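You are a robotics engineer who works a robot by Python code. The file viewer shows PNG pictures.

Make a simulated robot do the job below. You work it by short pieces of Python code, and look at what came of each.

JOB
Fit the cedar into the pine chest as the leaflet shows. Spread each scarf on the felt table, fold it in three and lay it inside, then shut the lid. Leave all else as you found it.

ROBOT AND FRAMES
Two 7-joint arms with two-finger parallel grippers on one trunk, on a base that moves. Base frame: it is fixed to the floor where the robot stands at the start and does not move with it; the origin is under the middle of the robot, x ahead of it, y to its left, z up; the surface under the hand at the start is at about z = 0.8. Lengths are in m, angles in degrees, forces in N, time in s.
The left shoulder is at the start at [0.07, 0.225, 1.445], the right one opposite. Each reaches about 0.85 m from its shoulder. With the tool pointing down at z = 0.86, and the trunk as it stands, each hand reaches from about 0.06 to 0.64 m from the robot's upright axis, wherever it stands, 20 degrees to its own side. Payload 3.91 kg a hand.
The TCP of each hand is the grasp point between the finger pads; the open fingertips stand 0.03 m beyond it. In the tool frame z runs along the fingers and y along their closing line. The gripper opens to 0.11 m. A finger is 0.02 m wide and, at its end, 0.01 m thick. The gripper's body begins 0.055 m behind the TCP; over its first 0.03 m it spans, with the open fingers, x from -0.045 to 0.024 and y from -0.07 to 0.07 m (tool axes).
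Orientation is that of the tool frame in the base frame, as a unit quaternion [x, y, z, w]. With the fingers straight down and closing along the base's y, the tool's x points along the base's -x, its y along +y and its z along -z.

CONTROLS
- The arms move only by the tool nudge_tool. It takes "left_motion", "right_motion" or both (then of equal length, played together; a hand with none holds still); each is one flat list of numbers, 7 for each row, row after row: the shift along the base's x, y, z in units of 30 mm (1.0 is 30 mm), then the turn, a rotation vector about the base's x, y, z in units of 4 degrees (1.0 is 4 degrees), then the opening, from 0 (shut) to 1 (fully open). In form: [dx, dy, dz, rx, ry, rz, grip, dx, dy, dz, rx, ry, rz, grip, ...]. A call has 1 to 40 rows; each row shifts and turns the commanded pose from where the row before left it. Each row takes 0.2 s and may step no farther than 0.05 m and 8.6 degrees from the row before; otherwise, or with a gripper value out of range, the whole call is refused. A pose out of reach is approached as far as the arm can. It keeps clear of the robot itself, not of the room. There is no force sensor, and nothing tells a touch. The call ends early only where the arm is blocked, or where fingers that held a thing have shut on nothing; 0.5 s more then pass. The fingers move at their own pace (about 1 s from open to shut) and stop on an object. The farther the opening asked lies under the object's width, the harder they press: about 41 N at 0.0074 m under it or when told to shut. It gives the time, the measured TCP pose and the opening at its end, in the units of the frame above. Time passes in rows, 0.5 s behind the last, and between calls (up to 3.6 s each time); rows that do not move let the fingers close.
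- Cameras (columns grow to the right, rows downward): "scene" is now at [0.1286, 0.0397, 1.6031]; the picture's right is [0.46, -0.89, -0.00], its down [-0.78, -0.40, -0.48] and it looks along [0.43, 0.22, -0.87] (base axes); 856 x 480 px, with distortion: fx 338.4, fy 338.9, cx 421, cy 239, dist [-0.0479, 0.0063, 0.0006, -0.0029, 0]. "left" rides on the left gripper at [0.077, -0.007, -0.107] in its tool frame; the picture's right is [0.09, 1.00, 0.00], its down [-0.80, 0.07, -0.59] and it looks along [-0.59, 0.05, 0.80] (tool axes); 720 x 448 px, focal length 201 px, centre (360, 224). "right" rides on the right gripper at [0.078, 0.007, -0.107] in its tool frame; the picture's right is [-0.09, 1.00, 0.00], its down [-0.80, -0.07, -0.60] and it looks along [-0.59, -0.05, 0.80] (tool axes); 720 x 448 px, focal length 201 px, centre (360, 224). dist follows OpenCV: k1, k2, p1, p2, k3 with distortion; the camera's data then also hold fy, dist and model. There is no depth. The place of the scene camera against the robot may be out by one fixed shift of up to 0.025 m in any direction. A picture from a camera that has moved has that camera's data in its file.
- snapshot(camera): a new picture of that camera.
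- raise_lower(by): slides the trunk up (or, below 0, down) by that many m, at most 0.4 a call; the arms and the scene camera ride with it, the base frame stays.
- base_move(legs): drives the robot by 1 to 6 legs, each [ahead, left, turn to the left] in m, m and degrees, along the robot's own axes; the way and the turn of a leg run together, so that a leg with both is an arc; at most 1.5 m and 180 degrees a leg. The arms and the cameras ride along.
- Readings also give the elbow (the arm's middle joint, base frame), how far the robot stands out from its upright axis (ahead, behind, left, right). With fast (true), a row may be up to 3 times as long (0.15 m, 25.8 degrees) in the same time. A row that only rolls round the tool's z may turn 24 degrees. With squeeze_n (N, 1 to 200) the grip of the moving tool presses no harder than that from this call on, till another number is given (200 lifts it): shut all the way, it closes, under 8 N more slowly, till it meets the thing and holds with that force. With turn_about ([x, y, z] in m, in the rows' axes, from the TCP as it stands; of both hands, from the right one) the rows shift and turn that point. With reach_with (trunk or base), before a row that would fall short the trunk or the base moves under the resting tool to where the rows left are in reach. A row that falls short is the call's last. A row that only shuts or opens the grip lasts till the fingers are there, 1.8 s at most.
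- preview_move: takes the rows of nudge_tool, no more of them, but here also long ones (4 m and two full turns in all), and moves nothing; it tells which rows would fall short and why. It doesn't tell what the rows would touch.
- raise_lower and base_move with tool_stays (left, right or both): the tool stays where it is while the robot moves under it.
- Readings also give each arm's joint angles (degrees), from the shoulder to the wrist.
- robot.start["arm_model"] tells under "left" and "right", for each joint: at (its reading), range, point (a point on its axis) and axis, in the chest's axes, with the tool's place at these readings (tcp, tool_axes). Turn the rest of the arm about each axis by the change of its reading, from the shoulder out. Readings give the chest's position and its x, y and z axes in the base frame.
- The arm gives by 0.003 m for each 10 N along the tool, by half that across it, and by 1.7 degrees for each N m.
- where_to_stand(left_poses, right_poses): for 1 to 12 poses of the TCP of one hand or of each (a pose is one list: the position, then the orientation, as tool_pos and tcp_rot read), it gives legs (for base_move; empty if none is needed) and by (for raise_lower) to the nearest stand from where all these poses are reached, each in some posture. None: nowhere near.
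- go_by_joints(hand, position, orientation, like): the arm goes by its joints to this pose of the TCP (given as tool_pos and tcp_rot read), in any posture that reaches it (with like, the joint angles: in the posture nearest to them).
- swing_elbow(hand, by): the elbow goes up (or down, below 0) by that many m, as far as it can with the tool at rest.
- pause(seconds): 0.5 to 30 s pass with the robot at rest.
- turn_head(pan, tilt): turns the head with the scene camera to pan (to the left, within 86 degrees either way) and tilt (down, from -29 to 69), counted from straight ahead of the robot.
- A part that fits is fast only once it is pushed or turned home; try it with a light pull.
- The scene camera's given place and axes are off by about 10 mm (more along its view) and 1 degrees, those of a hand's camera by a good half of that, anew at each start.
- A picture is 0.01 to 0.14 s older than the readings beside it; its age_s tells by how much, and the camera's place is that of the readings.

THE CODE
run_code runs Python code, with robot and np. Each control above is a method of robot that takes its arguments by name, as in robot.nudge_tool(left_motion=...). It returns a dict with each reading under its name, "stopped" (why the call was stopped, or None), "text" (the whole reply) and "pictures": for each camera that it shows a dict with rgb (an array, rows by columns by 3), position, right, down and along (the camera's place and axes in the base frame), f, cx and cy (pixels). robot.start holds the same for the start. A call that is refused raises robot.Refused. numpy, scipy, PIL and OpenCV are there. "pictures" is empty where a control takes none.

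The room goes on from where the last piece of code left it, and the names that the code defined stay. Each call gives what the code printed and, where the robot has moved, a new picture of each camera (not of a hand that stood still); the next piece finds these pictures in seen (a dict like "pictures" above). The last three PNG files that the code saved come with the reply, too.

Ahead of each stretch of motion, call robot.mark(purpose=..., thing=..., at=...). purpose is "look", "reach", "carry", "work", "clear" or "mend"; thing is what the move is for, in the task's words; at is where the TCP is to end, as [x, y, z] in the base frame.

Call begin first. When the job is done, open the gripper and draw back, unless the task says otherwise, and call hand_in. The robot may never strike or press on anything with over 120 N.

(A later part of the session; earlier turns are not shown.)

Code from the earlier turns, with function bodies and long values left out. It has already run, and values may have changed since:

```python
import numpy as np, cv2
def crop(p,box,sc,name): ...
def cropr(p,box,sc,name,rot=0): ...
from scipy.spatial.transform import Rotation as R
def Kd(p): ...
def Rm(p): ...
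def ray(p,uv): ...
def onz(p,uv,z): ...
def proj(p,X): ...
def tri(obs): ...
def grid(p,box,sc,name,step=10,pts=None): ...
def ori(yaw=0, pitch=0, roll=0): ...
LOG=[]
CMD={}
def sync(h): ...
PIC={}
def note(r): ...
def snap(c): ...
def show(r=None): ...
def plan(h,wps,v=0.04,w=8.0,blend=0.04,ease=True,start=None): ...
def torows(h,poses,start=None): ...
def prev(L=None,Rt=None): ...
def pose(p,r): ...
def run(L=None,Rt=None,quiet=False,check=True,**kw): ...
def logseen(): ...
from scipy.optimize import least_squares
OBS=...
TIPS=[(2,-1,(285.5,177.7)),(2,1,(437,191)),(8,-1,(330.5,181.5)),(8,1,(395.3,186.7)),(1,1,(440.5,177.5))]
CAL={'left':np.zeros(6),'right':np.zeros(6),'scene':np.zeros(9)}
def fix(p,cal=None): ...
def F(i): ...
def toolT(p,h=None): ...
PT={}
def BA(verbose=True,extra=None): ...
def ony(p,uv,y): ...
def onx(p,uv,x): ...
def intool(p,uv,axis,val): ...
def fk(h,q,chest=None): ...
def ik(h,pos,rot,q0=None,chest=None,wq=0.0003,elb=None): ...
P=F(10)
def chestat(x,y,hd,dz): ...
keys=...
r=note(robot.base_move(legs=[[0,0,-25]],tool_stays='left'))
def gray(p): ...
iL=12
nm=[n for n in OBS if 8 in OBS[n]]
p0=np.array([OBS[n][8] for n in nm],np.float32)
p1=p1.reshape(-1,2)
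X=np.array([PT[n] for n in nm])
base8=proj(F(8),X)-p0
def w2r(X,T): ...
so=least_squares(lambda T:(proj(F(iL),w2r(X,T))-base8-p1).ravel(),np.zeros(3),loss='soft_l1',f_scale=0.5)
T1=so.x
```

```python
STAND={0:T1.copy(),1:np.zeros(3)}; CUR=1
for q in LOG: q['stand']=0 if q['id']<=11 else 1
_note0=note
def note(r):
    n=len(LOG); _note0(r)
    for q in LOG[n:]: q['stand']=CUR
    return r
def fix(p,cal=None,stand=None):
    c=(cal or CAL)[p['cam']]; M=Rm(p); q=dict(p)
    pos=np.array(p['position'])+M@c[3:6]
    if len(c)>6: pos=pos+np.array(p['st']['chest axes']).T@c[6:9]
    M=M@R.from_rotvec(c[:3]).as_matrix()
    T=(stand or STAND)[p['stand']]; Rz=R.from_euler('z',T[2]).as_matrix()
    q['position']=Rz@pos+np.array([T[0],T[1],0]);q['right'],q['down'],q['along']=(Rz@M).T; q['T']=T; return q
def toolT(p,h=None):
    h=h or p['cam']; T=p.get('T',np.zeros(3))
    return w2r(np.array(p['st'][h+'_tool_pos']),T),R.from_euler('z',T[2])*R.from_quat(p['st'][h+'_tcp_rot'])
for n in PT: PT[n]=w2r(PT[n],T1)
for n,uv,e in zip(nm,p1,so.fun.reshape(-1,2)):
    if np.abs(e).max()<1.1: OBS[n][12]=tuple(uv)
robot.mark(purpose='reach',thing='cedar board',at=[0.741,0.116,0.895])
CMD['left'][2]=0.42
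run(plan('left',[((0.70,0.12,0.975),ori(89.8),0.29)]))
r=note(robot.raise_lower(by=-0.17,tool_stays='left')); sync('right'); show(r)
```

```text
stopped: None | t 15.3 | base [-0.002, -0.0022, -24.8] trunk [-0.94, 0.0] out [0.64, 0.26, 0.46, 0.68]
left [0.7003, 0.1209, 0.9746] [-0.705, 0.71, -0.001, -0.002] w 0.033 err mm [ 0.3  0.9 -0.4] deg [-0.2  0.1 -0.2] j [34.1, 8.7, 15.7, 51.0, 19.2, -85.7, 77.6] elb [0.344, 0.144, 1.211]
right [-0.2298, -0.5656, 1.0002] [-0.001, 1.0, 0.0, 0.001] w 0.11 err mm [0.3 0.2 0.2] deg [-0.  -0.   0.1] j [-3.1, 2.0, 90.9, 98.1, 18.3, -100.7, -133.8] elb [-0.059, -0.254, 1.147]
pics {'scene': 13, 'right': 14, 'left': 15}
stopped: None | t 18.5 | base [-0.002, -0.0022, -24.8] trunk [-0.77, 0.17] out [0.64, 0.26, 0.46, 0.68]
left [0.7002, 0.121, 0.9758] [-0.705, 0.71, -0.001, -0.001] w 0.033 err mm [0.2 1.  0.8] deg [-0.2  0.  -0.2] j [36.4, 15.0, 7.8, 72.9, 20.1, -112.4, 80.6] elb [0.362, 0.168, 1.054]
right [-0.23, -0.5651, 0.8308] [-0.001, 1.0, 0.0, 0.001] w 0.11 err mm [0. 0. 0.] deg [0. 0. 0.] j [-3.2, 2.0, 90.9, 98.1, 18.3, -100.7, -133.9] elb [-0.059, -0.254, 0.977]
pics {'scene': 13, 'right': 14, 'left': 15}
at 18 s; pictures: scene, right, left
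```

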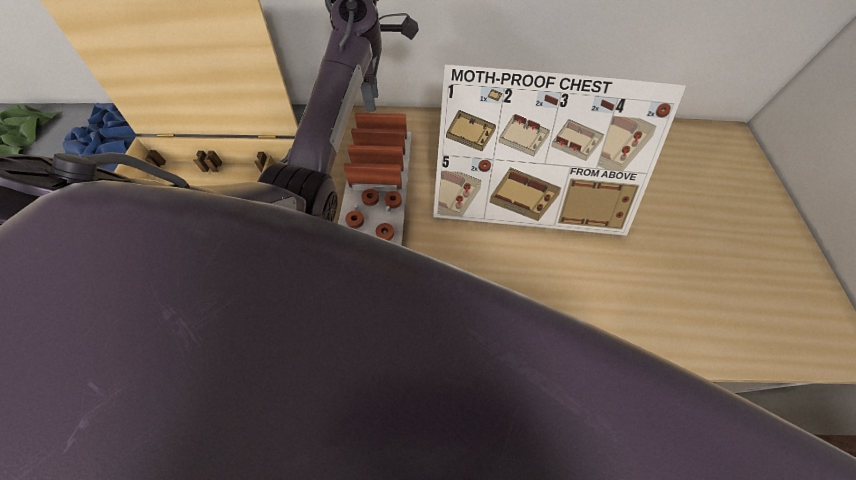

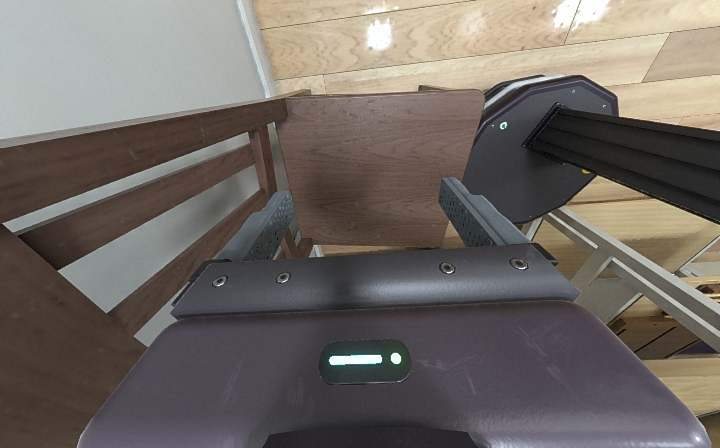

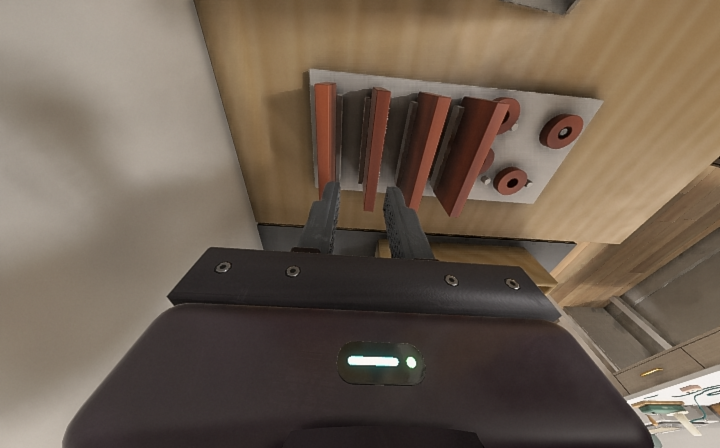

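```python
logseen()
i=PIC['left']['id']
grid(F(i),(300,60,470,230),7,'a.png',pts=proj(F(i),[PT[n] for n in('b4R','b4L','b1L')]))
grid(F(i),(440,80,610,230),7,'b.png',pts=proj(F(i),[PT[n] for n in('b1R','b1L','ringA','ringB','pinB','pinD','trayR','trayL')]))
grid(F('scene'),(120,105,420,250),4.5,'c.png')
```

```text
{'scene': 16, 'right': 17, 'left': 18}
at 18 s; pictures: a.png, b.png, c.png
```

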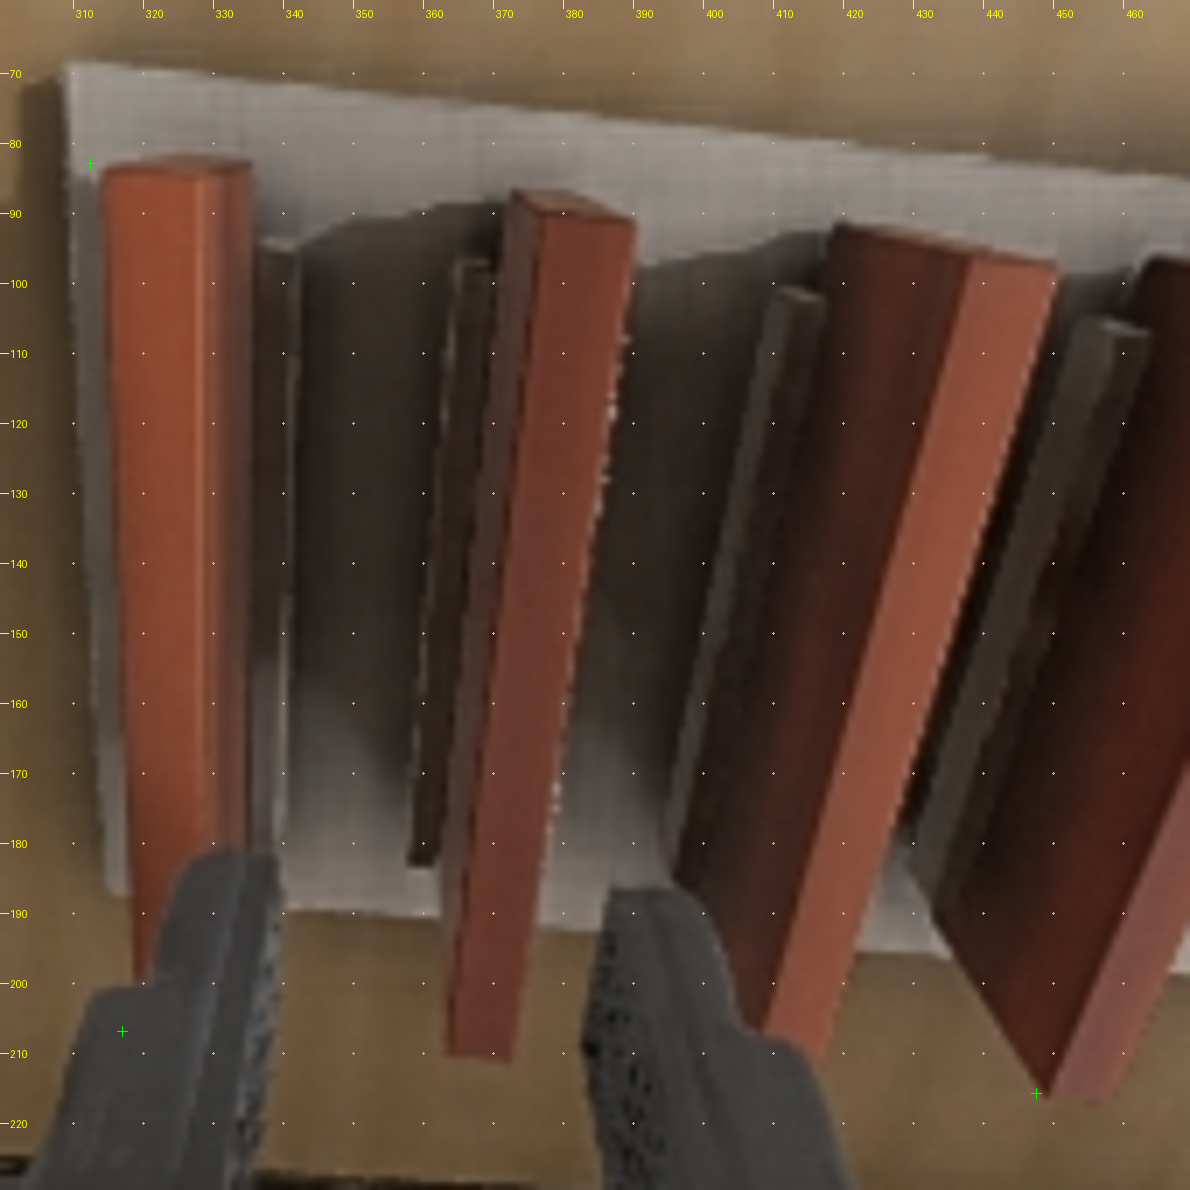

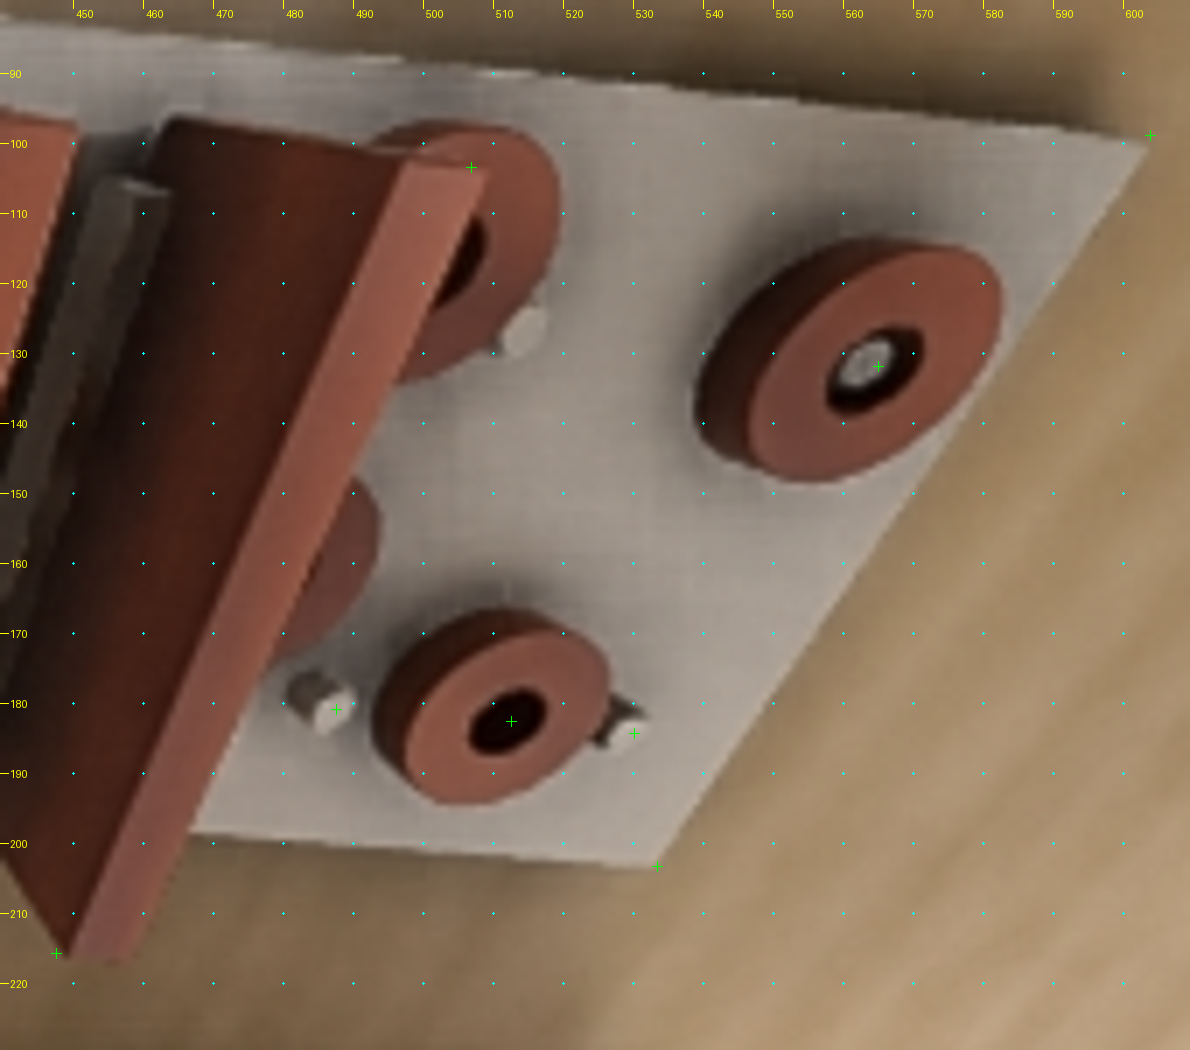

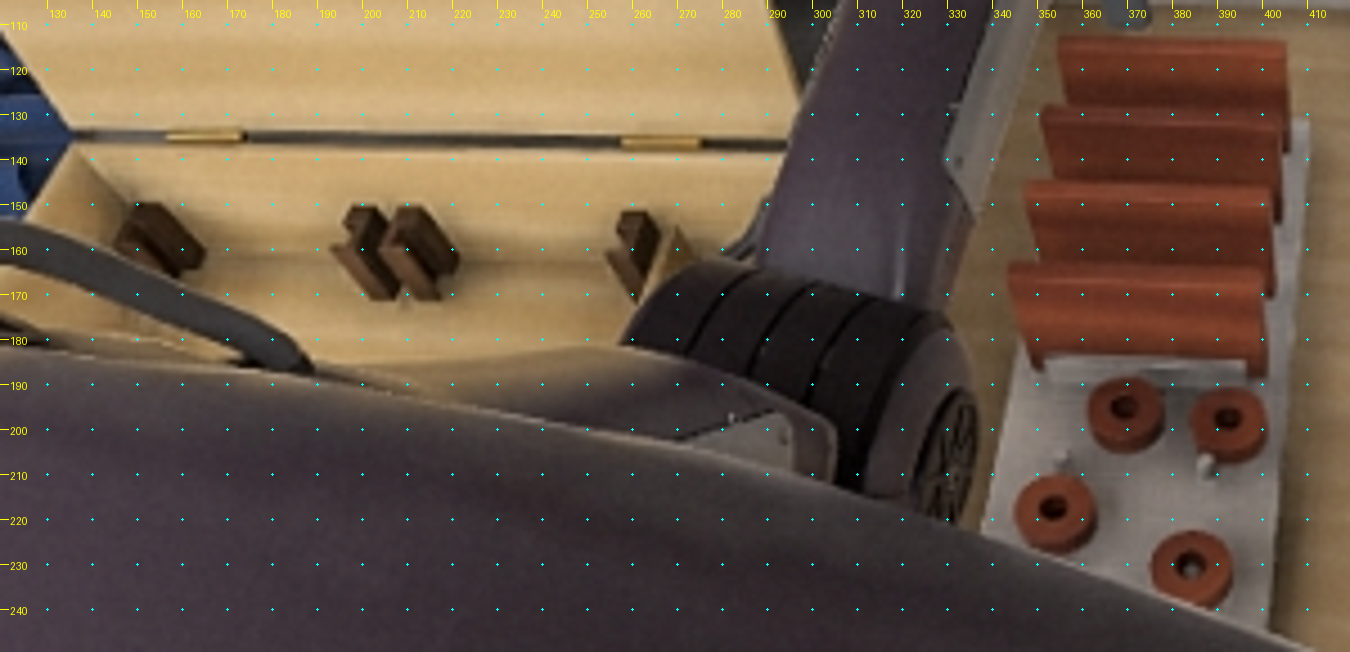

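```python
def add(i,d):
    for n,uv in d.items(): OBS.setdefault(n,{})[i]=uv
add(18,dict(ringA=(564.4,132.4),ringB=(512,182.6),pinB=(529,184.3),pinD=(487,181.2),pinC=(514.3,127),trayR=(604,100),trayL=(533.3,203.7),b1R=(497,102.5),b1L=(449,216.7),b4R=(314,84),b3R=(376.8,89),b3L=(363,210.5),b2R=(437.6,95.5),b4Rn=(328,84.3),b3Rn=(390.5,90.5),b3Ln=(372.8,211.3),b2Rn=(451,97),b1Rn=(509.3,104),b1Ln=(458,217.3),trayFR=(308.5,68.3),tabC=(619,244)))
add(8,dict(b3R=(143,29.8),b3L=(196.5,167),b2R=(207.5,38.7),b4Rn=(90.5,22.8),b3Rn=(157.5,32),b3Ln=(206.5,167.8),b2Rn=(222,40.5),b1Rn=(283.5,49.3),b1Ln=(294.5,176),trayFR=(125,19.3)))
add(16,dict(ringA=(384.3,230.3),ringB=(353.6,217.8),ringC=(392.4,197.6),ringD=(369.4,195.3),pinC=(387.5,207.5),pinD=(355.6,206),b1L=(343.7,162.8),b1R=(400,164),b4L=(354.8,112.8),b4R=(405.3,113.8),hingeR=(266.5,136.3),hingeL=(165,134.7),lidBL=(135,133.3),trayFR=(410.5,131)))
add(0,dict(hingeL=(342.7,133),lidBL=(322.5,124)))
def BA(verbose=True,free=None,showpts=None):
    names=[n for n in OBS if len(OBS[n])>1]; X0=[PT[n] if n in PT else tri([(F(i),uv) for i,uv in OBS[n].items()])[0] for n in names]
    ids=sorted({i for n in names for i in OBS[n]}|{t[0] for t in TIPS}); sts=[k for k in STAND if k!=CUR]; o=23+3*len(sts)
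    def unpack(x):
        st={k:x[23+3*j:26+3*j] for j,k in enumerate(sts)}; st[CUR]=np.zeros(3)
        return {'left':x[:6],'right':x[6:12],'scene':x[12:21]},x[21:23],st,x[o:o+3*len(names)].reshape(-1,3),x[o+3*len(names):].reshape(-1,6)
    JS={i:[j for j,n in enumerate(names) if i in OBS[n]] for i in ids}; UV={i:np.array([OBS[names[j]][i] for j in JS[i]]) for i in ids}
    st0=np.ravel([STAND[k] for k in sts])
    def res(x,rep=False):
        cal,tip,st,X,dp=unpack(x); out=[]
        for k,i in enumerate(ids):
            if not JS[i]: continue
            q=fix(LOG[i],cal,st); q['position']=q['position']+dp[k,3:]; M=R.from_rotvec(dp[k,:3]).as_matrix()@np.array([q['right'],q['down'],q['along']]).T; q['right'],q['down'],q['along']=M.T
            e=proj(q,X[JS[i]])-UV[i]; out+=list(e.ravel()/0.5)
            if rep: print(i,LOG[i]['cam'],{names[j]:tuple(ee.round(1).tolist()) for j,ee in zip(JS[i],e) if np.abs(ee).max()>0.9},'rms',np.sqrt((e**2).mean()).round(2),'dp',(dp[k,3:]*1000).round(1))
        for i,sg,uv in TIPS:
            q=fix(LOG[i],cal,st); tp,tr=toolT(q); w=LOG[i]['st'][LOG[i]['cam']+'_grip_width']
            e=proj(q,tp+tr.apply([tip[0],sg*w/2,tip[1]]))[0]-uv; out+=list(e/1.0)
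        out+=[(tip[0]-0.009)/0.002,(tip[1]-0.03)/0.001]
        for h in('left','right'): out+=list(cal[h][:3]/np.radians(0.7))+list(cal[h][3:]/0.006)
        c=cal['scene']; out+=list(c[:3]/np.radians(1.0))+list(c[3:6]/0.01)+list(c[6:]/0.014)
        out+=list(dp[:,:3].ravel()/np.radians(0.1))+list(dp[:,3:].ravel()/0.0006)+list((x[23:o]-st0)/0.05)
        return np.array(out)
    x0=np.r_[CAL['left'],CAL['right'],CAL['scene'],0.009,0.03,st0,np.ravel(X0),np.zeros(6*len(ids))]
    so=least_squares(res,x0,loss='soft_l1',f_scale=2,x_scale=0.01,max_nfev=25)
    cal,tip,st,X,dp=unpack(so.x); CAL.update({k:v.copy() for k,v in cal.items()}); PT.update(dict(zip(names,X))); STAND.update({k:v.copy() for k,v in st.items()})
    sd=np.sqrt(np.diag(np.linalg.inv(so.jac.T@so.jac)))
    if verbose:
        res(so.x,True)
        for k,a in(('left',0),('right',6),('scene',12)): print(k,np.degrees(cal[k][:3]).round(2),(cal[k][3:]*1000).round(1),'sd',np.degrees(sd[a:a+3]).round(2),(sd[a+3:a+6]*1000).round(1))
        print('tip',tip,STAND)
        for j,n in enumerate(names):
            if showpts is None or any(n.startswith(k) for k in showpts): print(n,X[j],(sd[o+3*j:o+3+3*j]*1000).round(1))
BA()
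```

```text
0 scene {'b1R': (-1.1, 0.3)} rms 0.34 dp [-0.2  0.2 -0.1]
1 right {} rms 0.35 dp [-0.  -0.1  0.1]
2 left {} rms 0.21 dp [0.1 0.1 0.5]
4 right {} rms 0.29 dp [ 0.   0.2 -0.2]
5 left {'feltC': (1.1, 0.2)} rms 0.37 dp [-0.   0.  -0.3]
8 left {} rms 0.24 dp [ 0.1 -0.3  0.1]
12 left {'tabC': (-0.4, 1.0)} rms 0.31 dp [ 0.1  0.3 -0.1]
16 scene {} rms 0.2 dp [ 0.  -0.3  0. ]
18 left {} rms 0.18 dp [-0.1 -0.  -0.1]
left [-0.42  0.25 -0.12] [-1.3  1.1  4.1] sd [0.21 0.19 0.2 ] [0.8 1.4 1.5]
right [ 0.61 -0.2   0.08] [-3.3  3.7  4.3] sd [0.36 0.34 0.24] [1.1 1.8 2.8]
scene [ 0.21 -0.73 -0.14] [ -0.5   8.6  -0.3 -14.3  -5.6  -7.4] sd [0.35 0.33 0.22] [8.4 9.4 8.4]
tip [0.0094 0.0299] {0: array([0.0005, 0.0012, 0.0083]), 1: array([0., 0., 0.])}
ringA [0.461  0.0818 0.8239] [1.  1.  1.9]
ringB [0.4888 0.149  0.8244] [0.9 1.  1.9]
ringC [0.543  0.072  0.8257] [0.9 1.  2.1]
ringD [0.5478 0.1232 0.824 ] [1.  1.  2.3]
pinB [0.4594 0.1514 0.8199] [0.9 1.  2. ]
pinD [0.5215 0.1511 0.8202] [0.9 1.  2. ]
pinC [0.5211 0.0815 0.8197] [0.9 1.  1.9]
trayR [0.4256 0.0466 0.8091] [1.1 1.1 2. ]
trayL [0.4254 0.1854 0.811 ] [1.  1.1 2.1]
b1R [0.5897 0.0564 0.88  ] [0.8 1.  1.9]
b1L [0.59   0.175  0.8808] [0.8 1.1 2. ]
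b4R [0.7452 0.0565 0.8801] [1.  1.3 2.1]
b4L [0.75   0.1771 0.8758] [5.2 2.5 5.4]
tabC [0.1959 0.2622 0.7983] [1.8 1.7 2.9]
feltC [0.2759 0.269  0.794 ] [1.5 1.5 2.8]
chFLt [0.3725 0.6756 0.8798] [2.5 5.5 3.8]
chFRb [0.3721 0.2869 0.8008] [1.3 1.7 3. ]
hingeR [0.6533 0.3583 0.8885] [2.8 2.7 3.3]
b3R [0.6938 0.0561 0.8792] [0.9 1.2 2. ]
b3L [0.6939 0.1754 0.8802] [0.9 1.3 2.1]
b2R [0.6419 0.0562 0.8792] [0.8 1.1 1.9]
b4Rn [0.734  0.0563 0.8798] [1.  1.2 2.1]
b3Rn [0.6822 0.0562 0.8793] [0.8 1.1 2. ]
b3Ln [0.6823 0.1752 0.8806] [0.9 1.3 2.1]
b2Rn [0.6302 0.0562 0.879 ] [0.8 1.1 1.9]
b1Rn [0.5782 0.0567 0.8792] [0.9 1.  1.9]
b1Ln [0.5788 0.1749 0.881 ] [0.9 1.2 2. ]
trayFR [0.7631 0.0469 0.8099] [1.2 1.3 2.5]
hingeL [0.6528 0.5982 0.8884] [8.1 8.7 9.6]
lidBL [0.6564 0.6744 0.8881] [ 8.6 10.3 10.2]
at 18 s; pictures: none, as the robot has not moved
```

```python
def tl(t,yaw=90): return R.from_euler('y',-t,degrees=True)*ori(yaw)
def hold(h,g,n=1): return [(CMD[h][0].copy(),CMD[h][1],g)]*n
def then(poses,g,n=1): return poses+[(poses[-1][0],poses[-1][1],g)]*n
robot.mark(purpose='reach',thing='cedar board',at=[0.7397,0.116,0.896])
P1=plan('left',[((0.7395,0.1152,0.945),ori(90.1),0.29),((0.7395,0.1152,0.896),None,None,0.02)],blend=0.02)
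r=run(then(P1,0.0))
```

```text
stopped: None | t 21.1 | base [-0.002, -0.0022, -24.8] trunk [-0.77, 0.17] out [0.68, 0.26, 0.47, 0.68]
left [0.7404, 0.1157, 0.8965] [0.708, -0.706, 0.002, -0.001] w 0.0107 err mm [0.9 0.5 0.5] deg [-0.1 -0.2  0.1] j [43.1, 12.5, 10.9, 50.6, 18.8, -95.1, 79.9] elb [0.381, 0.147, 1.076]
right [-0.2299, -0.5652, 0.8305] [-0.001, 1.0, 0.0, 0.001] w 0.11 err mm [ 0.1 -0.1 -0.3] deg [0. 0. 0.] j [-3.1, 2.0, 91.0, 98.1, 18.3, -100.7, -133.9] elb [-0.059, -0.254, 0.977]
pics {'scene': 16, 'right': 17, 'left': 18}
at 21 s; pictures: scene, left
```

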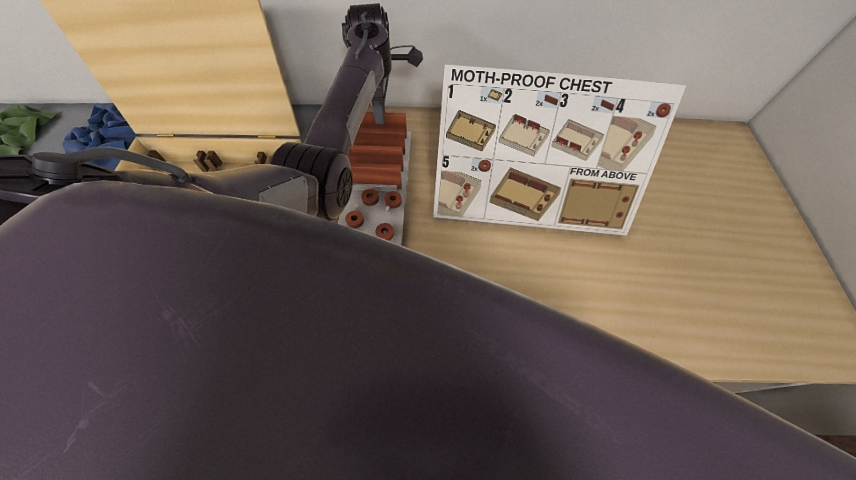

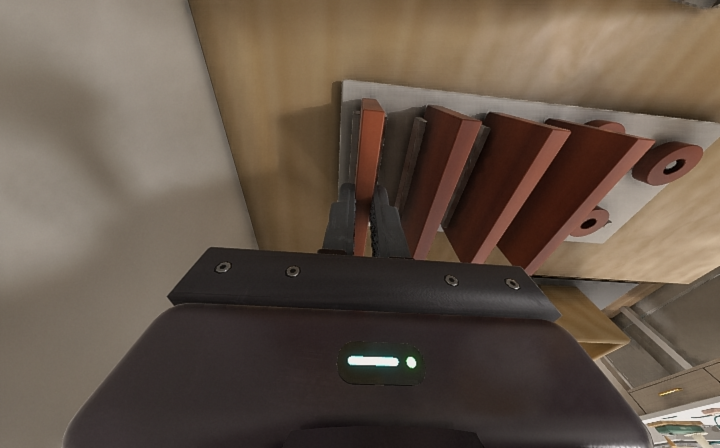

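```python
logseen()
robot.mark(purpose='carry',thing='cedar board',at=[0.625,0.59,0.93])
P1=plan('left',[((0.7395,0.1152,0.945),None,None,0.025),((0.725,0.118,0.992),tl(5),None),((0.59,0.17,0.992),tl(13),None),((0.575,0.30,0.99),tl(13),None),((0.585,0.47,0.985),tl(8),None)],blend=0.04)
print(prev(P1))
for p,r_,g in P1: print(p, 'bottom',p+r_.apply([0,0,0.086]))
r=run(P1)
```

```text
{'scene': 19, 'right': 20, 'left': 21}
every row is in reach
[0.7395 0.1152 0.9079] bottom [0.7395 0.1152 0.8219]
[0.7391 0.1153 0.9318] bottom [0.7391 0.1153 0.8458]
[0.7343 0.1162 0.9614] bottom [0.7369 0.1162 0.8754]
[0.717  0.1213 0.9887] bottom [0.725  0.1213 0.9031]
[0.6836 0.134  0.992 ] bottom [0.6947 0.134  0.9067]
[0.6479 0.1477 0.992 ] bottom [0.6622 0.1477 0.9072]
[0.6135 0.1625 0.992 ] bottom [0.631  0.1625 0.9078]
[0.5917 0.1869 0.9917] bottom [0.611  0.1869 0.9079]
[0.584  0.2223 0.9912] bottom [0.6033 0.2223 0.9074]
[0.5796 0.2603 0.9906] bottom [0.5989 0.2603 0.9068]
[0.5768 0.2983 0.9899] bottom [0.5961 0.2983 0.9061]
[0.5772 0.3365 0.9889] bottom [0.5949 0.3365 0.9048]
[0.5794 0.3746 0.9878] bottom [0.5955 0.3746 0.9033]
[0.5816 0.4128 0.9867] bottom [0.5961 0.4128 0.9019]
[0.5839 0.4509 0.9856] bottom [0.5967 0.4509 0.9005]
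[0.585 0.47  0.985] bottom [0.597  0.47   0.8998]
stopped: None | t 25.4 | base [-0.002, -0.0022, -24.8] trunk [-0.77, 0.17] out [0.39, 0.26, 0.72, 0.68]
left [0.5854, 0.4704, 0.9846] [-0.704, 0.706, -0.051, 0.046] w 0.0107 err mm [ 0.4  0.4 -0.4] deg [-0.4  0.1 -0.2] j [16.0, 26.7, 54.4, 86.3, 17.3, -111.7, 40.3] elb [0.296, 0.275, 1.028]
right [-0.2297, -0.5644, 0.831] [-0.001, 1.0, 0.0, 0.001] w 0.11 err mm [0.3 0.7 0.2] deg [0. 0. 0.] j [-3.2, 2.0, 90.7, 98.1, 18.3, -100.6, -133.7] elb [-0.059, -0.254, 0.977]
pics {'scene': 19, 'right': 20, 'left': 21}
at 25 s; pictures: scene, left
```

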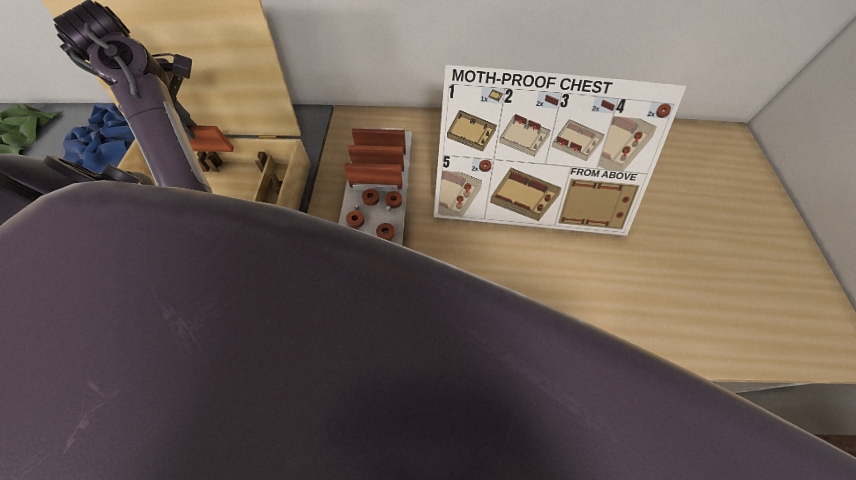

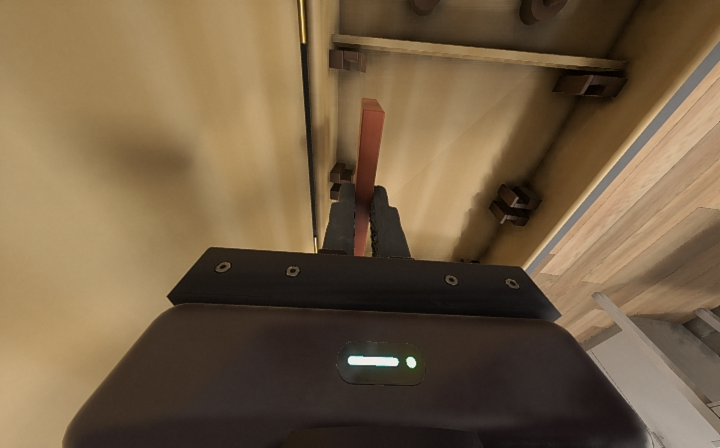

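```python
logseen(); i=PIC['left']['id']
def boost(p,g=0.55):
    q=dict(p); q['rgb']=(255*(p['rgb']/255.)**g).astype(np.uint8); return q
grid(boost(F(i)),(290,0,400,130),9,'a.png')
grid(boost(F(i)),(300,150,400,260),10,'b.png')
grid(boost(F(i)),(400,0,650,270),4.5,'c.png')
```

```text
{'scene': 22, 'right': 23, 'left': 24}
at 25 s; pictures: a.png, b.png, c.png
```

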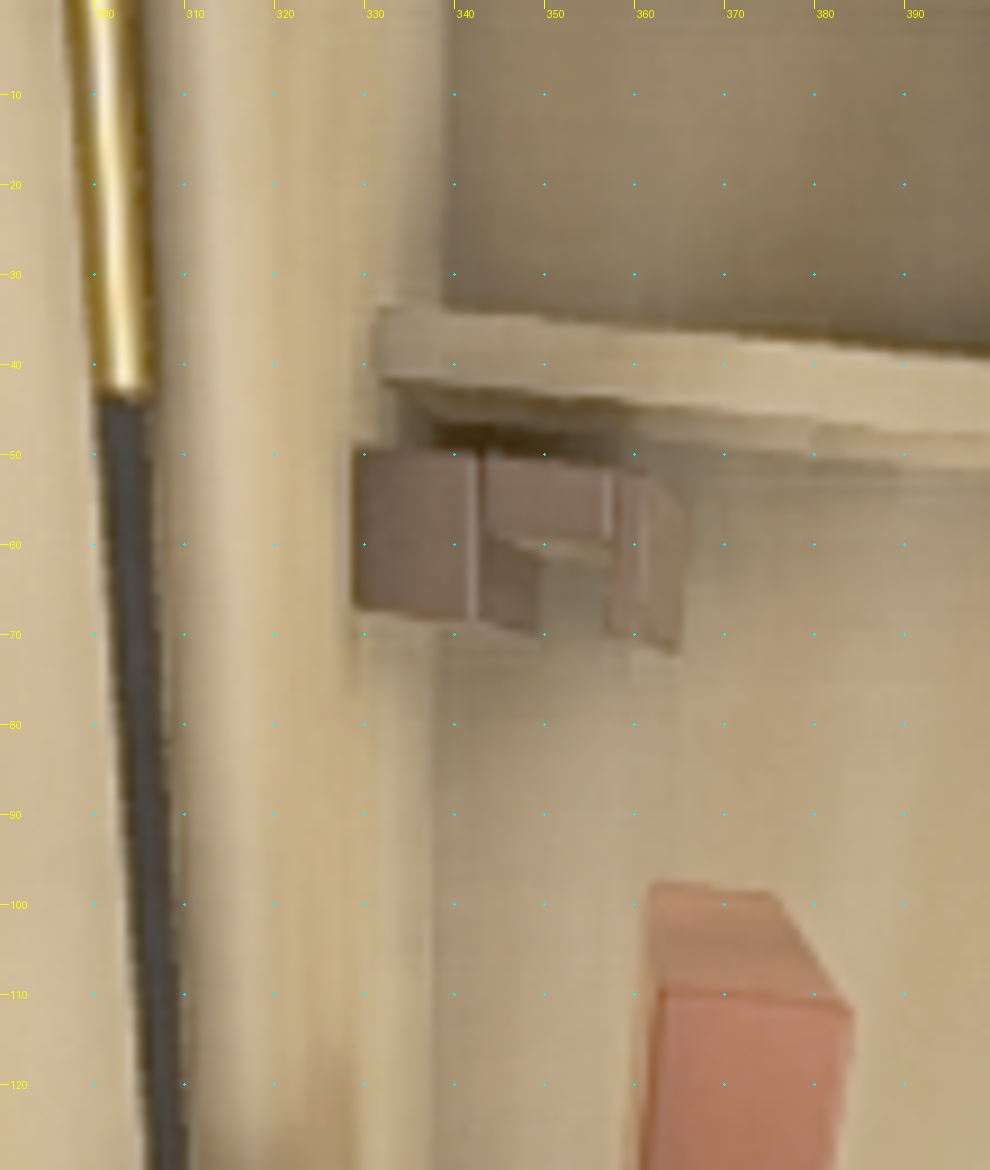

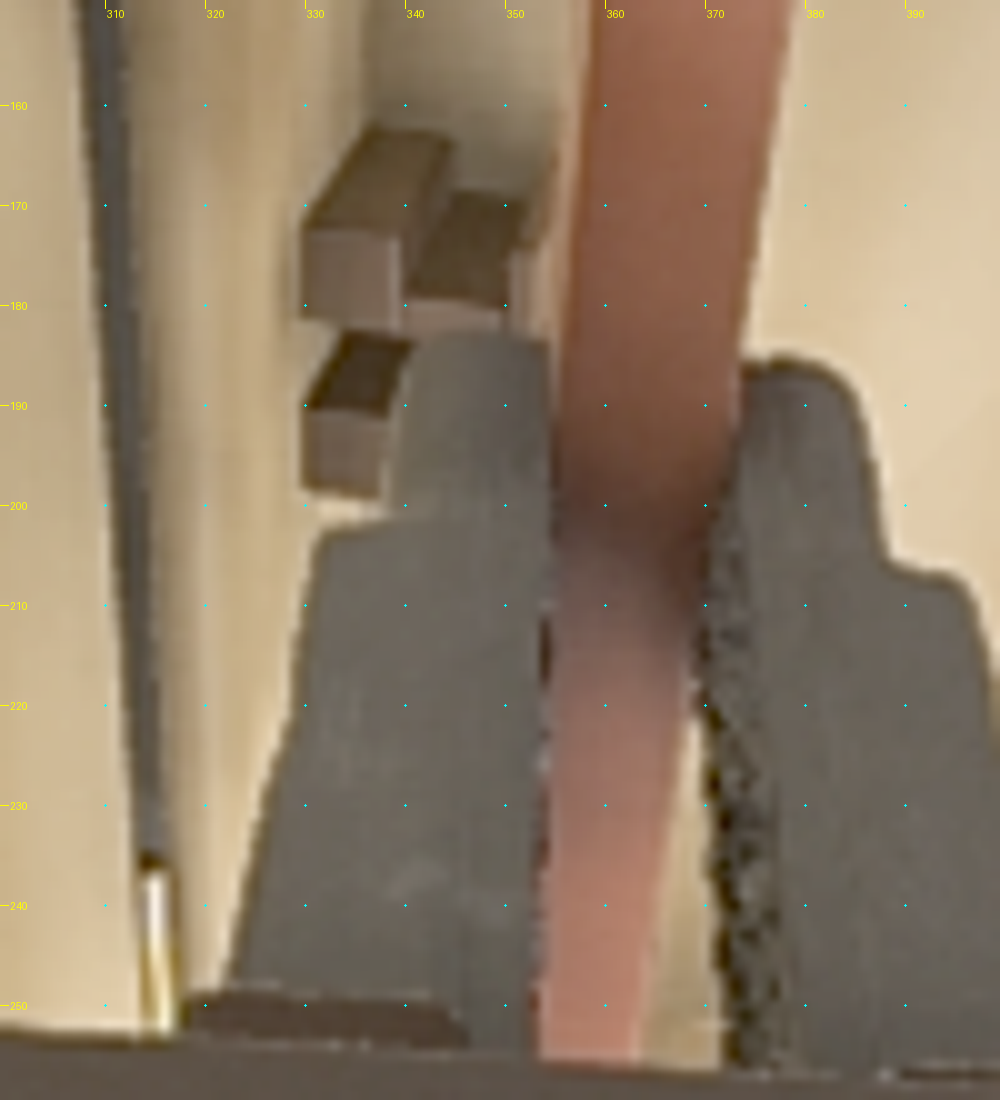

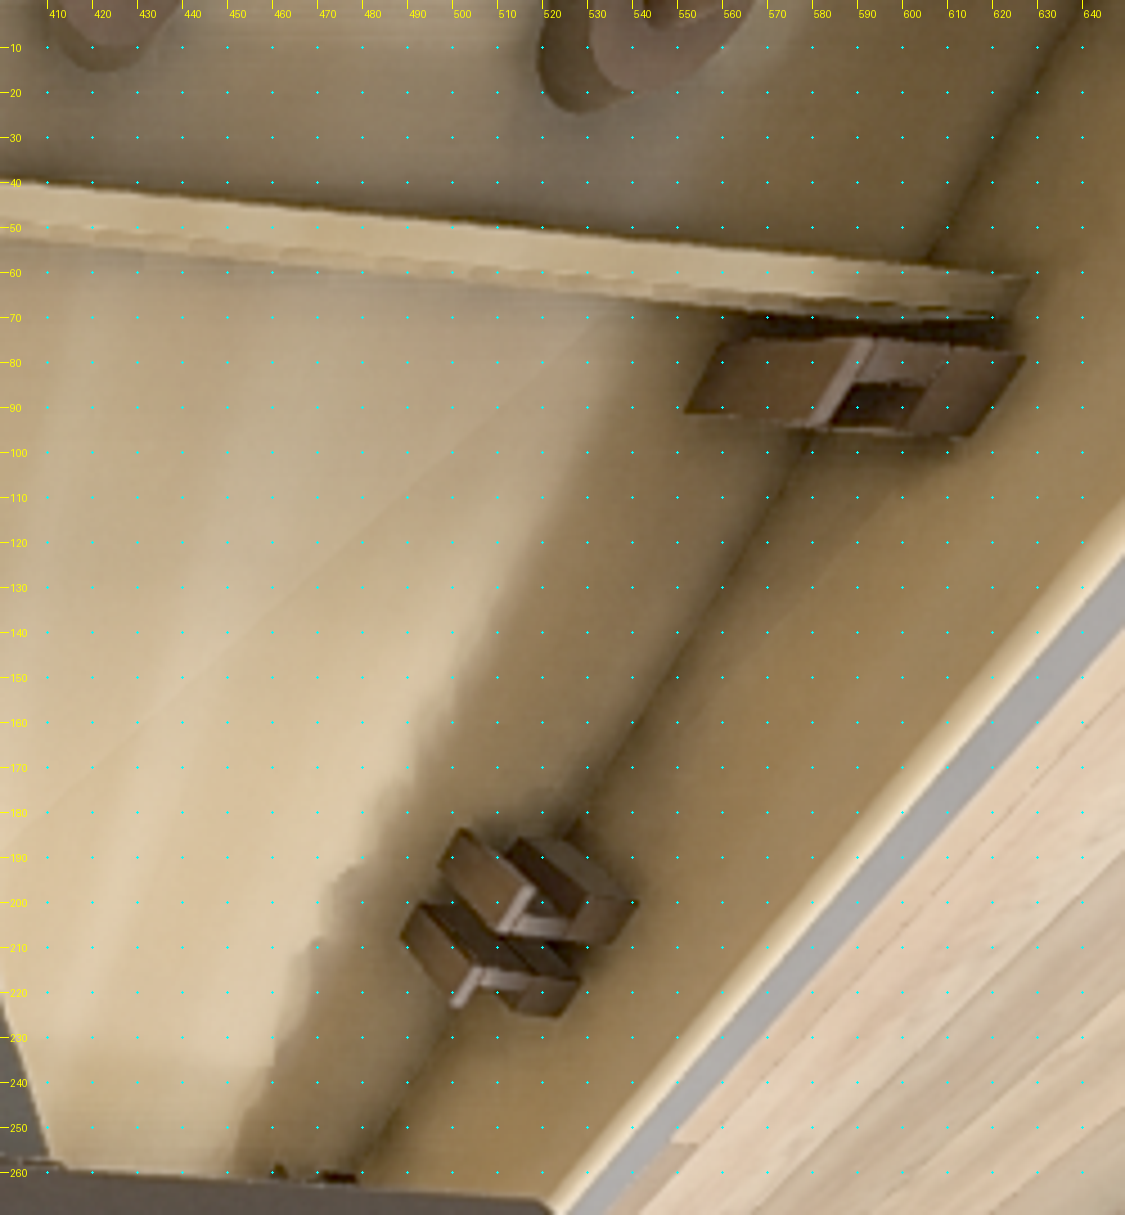

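```python
P=F(24)
for z in(0.85,):
  for n,uv in dict(p1_backblock_wall_R=(328.5,48.8),p1_back_in_R=(342.8,49.6),p1_back_wall_L=(328.8,67),p1_back_in_L=(342.3,68.4),p1_web_in=(350,59.3),p1_front_in=(357.3,59.8),p1_front_in_L=(357,69.8),p1_front_out=(362,52),
                   p2_wall_R=(329.8,172),p2_in_R=(339.5,172.7),p2_wall_L=(329.6,181.3),p2_web_in=(345,179.3),p2_front_in_R=(350.3,173.7),p3_wall_R=(329.8,190),p3_wall_L=(329.7,198.6)).items(): print(n,onz(P,uv,z))
print('hinge end',onz(P,(303.2,43.5),0.8885),onz(P,(315,236.5),0.8885))
print('board top end',intool(P,(362.6,109.3),2,0.0165),intool(P,(384.3,111.5),2,0.0165),'bottom end',intool(P,(361.6,97.6),2,0.0865),intool(P,(375.3,98.7),2,0.0865))
print('board end on x=.06',[intool(P,uv,0,0.0595) for uv in[(362.6,109.3),(384.3,111.5),(361.6,97.6),(375.3,98.7)]])
print('board far',intool(P,(353.3,255),2,0.0165),intool(P,(363,255.5),2,0.0165))
print('divider',onz(P,(331.5,33.5),0.845),onz(P,(332,41.5),0.845),onz(P,(629,61),0.845))
print('floor back',onz(P,(338.5,20),0.807),onz(P,(337.5,100),0.807))
```

```text
p1_backblock_wall_R [0.6434 0.3802 0.85  ]
p1_back_in_R [0.63   0.3797 0.85  ]
p1_back_wall_L [0.6431 0.3934 0.85  ]
p1_back_in_L [0.6299 0.3934 0.85  ]
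p1_web_in [0.6229 0.386  0.85  ]
p1_front_in [0.616  0.3858 0.85  ]
p1_front_in_L [0.6157 0.3932 0.85  ]
p1_front_out [0.6121 0.38   0.85  ]
p2_wall_R [0.6421 0.4991 0.85  ]
p2_in_R [0.6295 0.4982 0.85  ]
p2_wall_L [0.6424 0.5119 0.85  ]
p2_web_in [0.6221 0.5061 0.85  ]
p2_front_in_R [0.6157 0.4976 0.85  ]
p3_wall_R [0.6421 0.5245 0.85  ]
p3_wall_L [0.6422 0.5378 0.85  ]
hinge end [0.6533 0.3814 0.8885] [0.6525 0.5769 0.8885]
board top end [ 0.0588 -0.0064  0.0165] [0.0589 0.0051 0.0165] bottom end [ 0.0583 -0.0061  0.0865] [0.0586 0.0049 0.0865]
board end on x=.06 [array([ 0.0595, -0.0065,  0.011 ]), array([0.0595, 0.0045, 0.0113]), array([ 0.0595, -0.0064,  0.0717]), array([0.0595, 0.004 , 0.0747])]
board far [-0.049  -0.0034  0.0165] [-0.0489  0.0048  0.0165]
divider [0.6419 0.369  0.845 ] [0.6414 0.3744 0.845 ] [0.3878 0.3674 0.845 ]
floor back [0.6443 0.354  0.807 ] [0.6436 0.4237 0.807 ]
at 25 s; pictures: none, as the robot has not moved
```

```python
print('lid top',ony(F(0),(307,14),0.675),ony(F(0),(457.5,58),0.288),ony(F(13),(107,71),0.675),ony(F(13),(288.5,71),0.288))
robot.mark(purpose='carry',thing='cedar board',at=[0.6176,0.5915,0.95])
P1=plan('left',[((0.611,0.586,0.982),tl(4.5,90.2),None),((0.6172,0.5908,0.951),tl(3.5,90.2),None,0.02)],blend=0.015)
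r=run(P1)
i=snap('left')['id']; grid(boost(F(i)),(330,60,410,140),13,'a.png',step=5)
grid(boost(F(i)),(300,150,400,260),10,'b.png')
```

```text
lid top [0.7204 0.675  1.1728] [0.7301 0.288  1.1679] [0.7123 0.675  1.1798] [0.7225 0.288  1.1717]
stopped: None | t 27.6 | base [-0.002, -0.0022, -24.8] trunk [-0.77, 0.17] out [0.37, 0.26, 0.84, 0.68]
left [0.6174, 0.5912, 0.9511] [0.708, -0.705, 0.025, -0.022] w 0.0107 err mm [0.2 0.4 0.1] deg [-0.2 -0.3  0. ] j [28.5, 46.7, 55.3, 45.3, 11.4, -95.6, 36.7] elb [0.348, 0.34, 1.111]
right [-0.2295, -0.5641, 0.8313] [-0.001, 1.0, -0.001, 0.0] w 0.11 err mm [0.5 1.  0.5] deg [-0.1  0.1 -0. ] j [-3.2, 2.0, 90.7, 98.0, 18.3, -100.6, -133.7] elb [-0.059, -0.254, 0.977]
pics {'scene': 22, 'right': 23, 'left': 24}
at 28 s; pictures: scene, left, a.png, b.png
```

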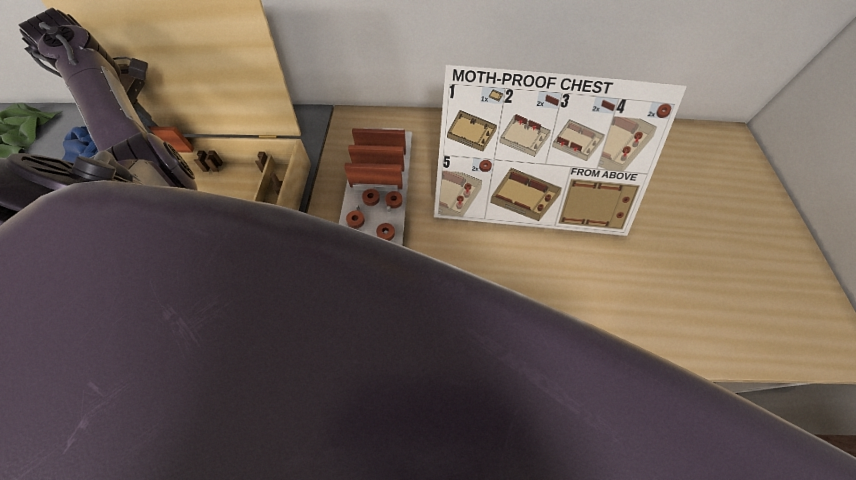

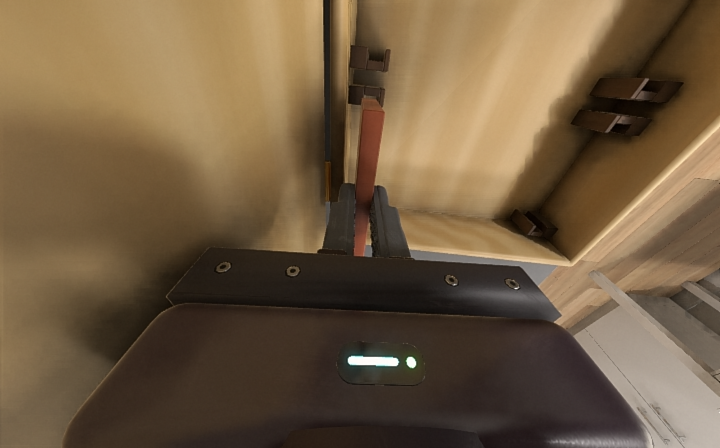

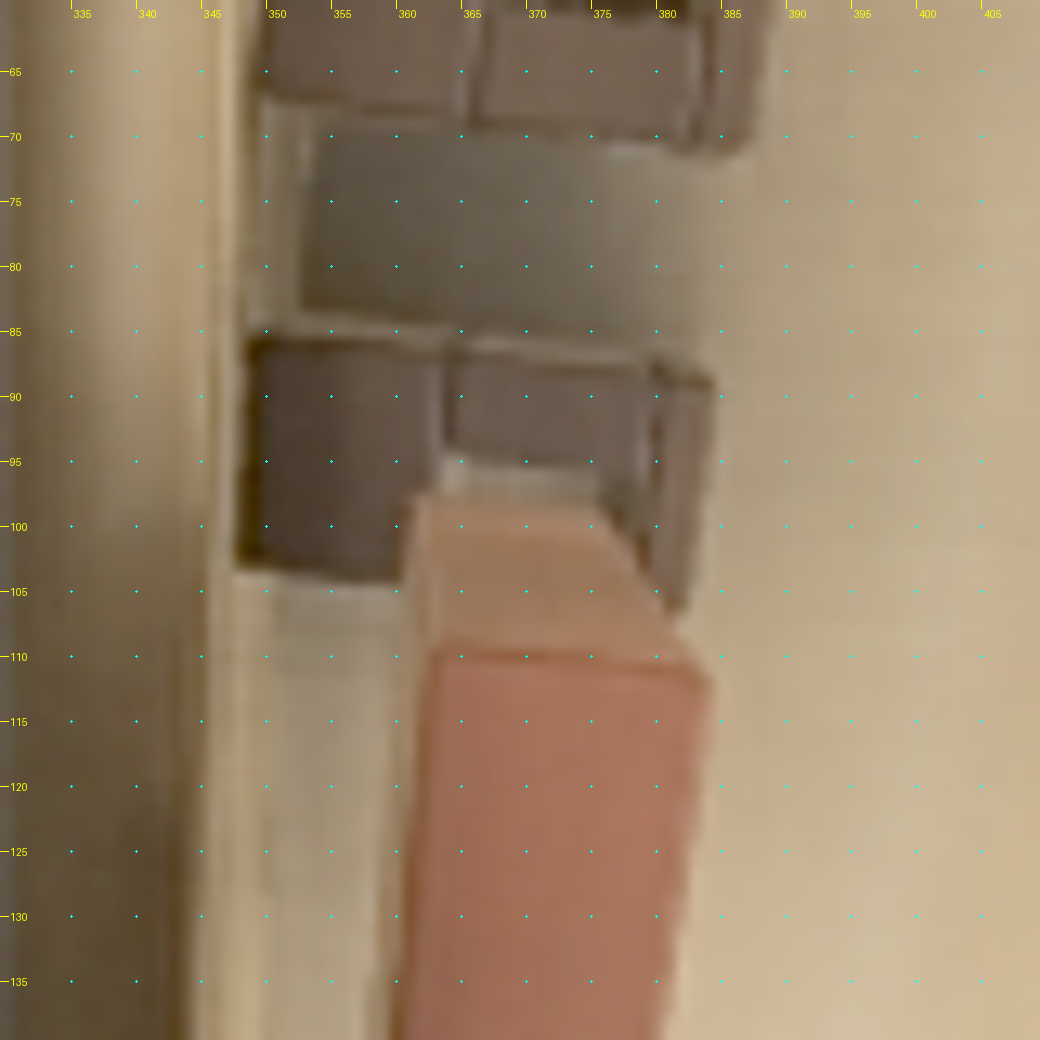

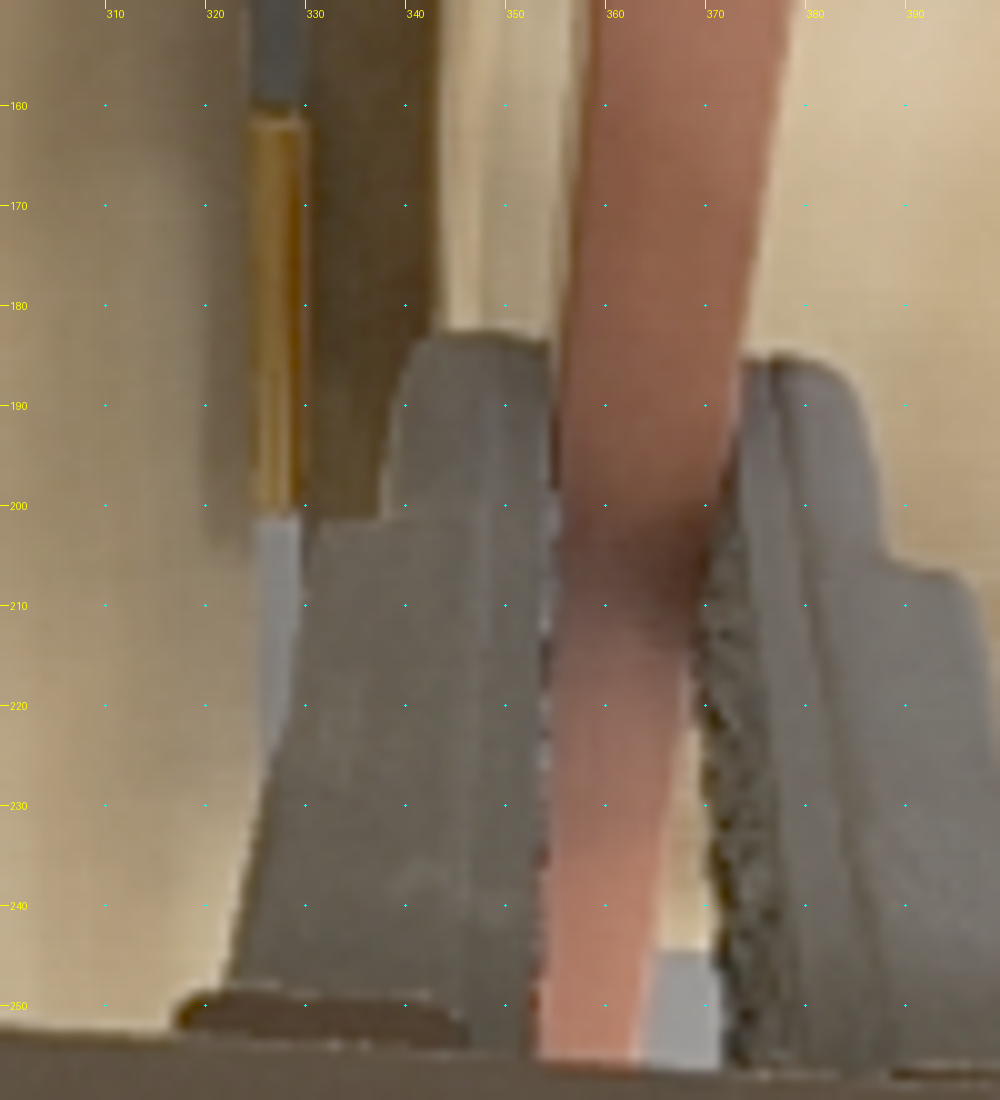

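```python
print(i); logseen()
P=F(i)
for n,a,b in[('p3wallR',(329.8,190),(348.7,85.3)),('p3wallL',(329.7,198.6),(347.7,103.5)),('p2wallL',(329.6,181.3),(349.3,67.3)),('hingeL_R',(315,236.5),(327.3,161))]:
    print(n,tri([(F(24),a),(P,b)]))
for z in(0.847,0.85):
  for n,uv in dict(p3_backin_R=(363.5,86.3),p3_web_backin=(363.3,94.5),p3_web_front=(379.3,96),p3_frontin_R=(380,87.7),p3_frontout=(384.6,88.6),p2_backin=(365.6,68.7),p2_frontin=(382.8,70.8)).items(): print(n,onz(P,uv,z))
tp,tr=toolT(P)
for uv in[(361.6,97.6),(375.4,98.7)]: X=intool(P,uv,2,0.0865); print('board bottom',X,tp+tr.apply(X))
print('hinge',onz(P,(327.3,161),0.8885),onz(P,(327.2,201),0.8885),'wall in top',onz(P,(343.5,161),0.882),onz(P,(347,60),0.882))
print('lid edge',onz(P,(324.5,161),0.889))
# the board's long edges, in the tool frame
g=P['rgb'].astype(float); red=g[...,0]/(g[...,1]+1)
for v in(115,125,135,145,155,165,175,225,235,245,252):
    row=red[v,345:392]; print(v,np.round(row,2)[np.r_[5:20,22:42]] if v in(125,245) else '')
grid(boost(P),(330,30,410,110),13,'a.png',step=5)
grid(boost(P),(490,60,700,260),6,'b.png')
```

```text
25
{'scene': 26, 'right': 27, 'left': 28}
p3wallR (array([0.6426, 0.5261, 0.8471]), [0.0001747116217947779, 0.00017471162179452562])
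p3wallL (array([0.6428, 0.5396, 0.847 ]), [0.00021942498685087656, 0.0002194249868508656])
p2wallL (array([0.6431, 0.5138, 0.8461]), [0.0002682225583690925, 0.00026822255836920583])
hingeL_R (array([0.6539, 0.5805, 0.8845]), [6.68493387941344e-05, 6.684933879419143e-05])
p3_backin_R [0.6298 0.5256 0.847 ]
p3_web_backin [0.6293 0.5315 0.847 ]
p3_web_front [0.6153 0.5312 0.847 ]
p3_frontin_R [0.6156 0.5252 0.847 ]
p3_frontout [0.6116 0.5255 0.847 ]
p2_backin [0.6293 0.5136 0.847 ]
p2_frontin [0.6151 0.5136 0.847 ]
p3_backin_R [0.6296 0.5255 0.85  ]
p3_web_backin [0.6292 0.5313 0.85  ]
p3_web_front [0.6153 0.5311 0.85  ]
p3_frontin_R [0.6156 0.5251 0.85  ]
p3_frontout [0.6117 0.5254 0.85  ]
p2_backin [0.6292 0.5137 0.85  ]
p2_frontin [0.6151 0.5137 0.85  ]
board bottom [ 0.0583 -0.0063  0.0865] [0.6297 0.5325 0.8655]
board bottom [0.0586 0.0049 0.0865] [0.6185 0.5322 0.8647]
hinge [0.653  0.579  0.8885] [0.6532 0.6183 0.8885] wall in top [0.64   0.5798 0.882 ] [0.6408 0.5109 0.882 ]
lid edge [0.6553 0.5791 0.889 ]
115 
125 [1.27 1.25 1.24 1.22 1.23 1.23 1.23 1.23 1.23 1.3  1.41 1.81 2.05 1.96 1.98 1.96 1.93 1.93 1.97 1.93 1.9  1.92 1.95 1.93 1.97 1.92 1.92 1.92 1.89 1.92 1.62
 1.33 1.25 1.21 1.2 ]
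135 
145 
155 
165 
175 
225 
235 
245 [1.13 1.13 1.16 1.36 1.6  1.65 1.81 1.88 1.88 1.87 1.86 1.84 1.83 1.8  1.57 1.12 1.11 1.11 1.08 1.16 1.45 1.06 1.11 1.11 1.2  1.15 1.11 1.12 1.11 1.11 1.12
 1.09 1.09 1.11 1.12]
252
at 28 s; pictures: a.png, b.png
```

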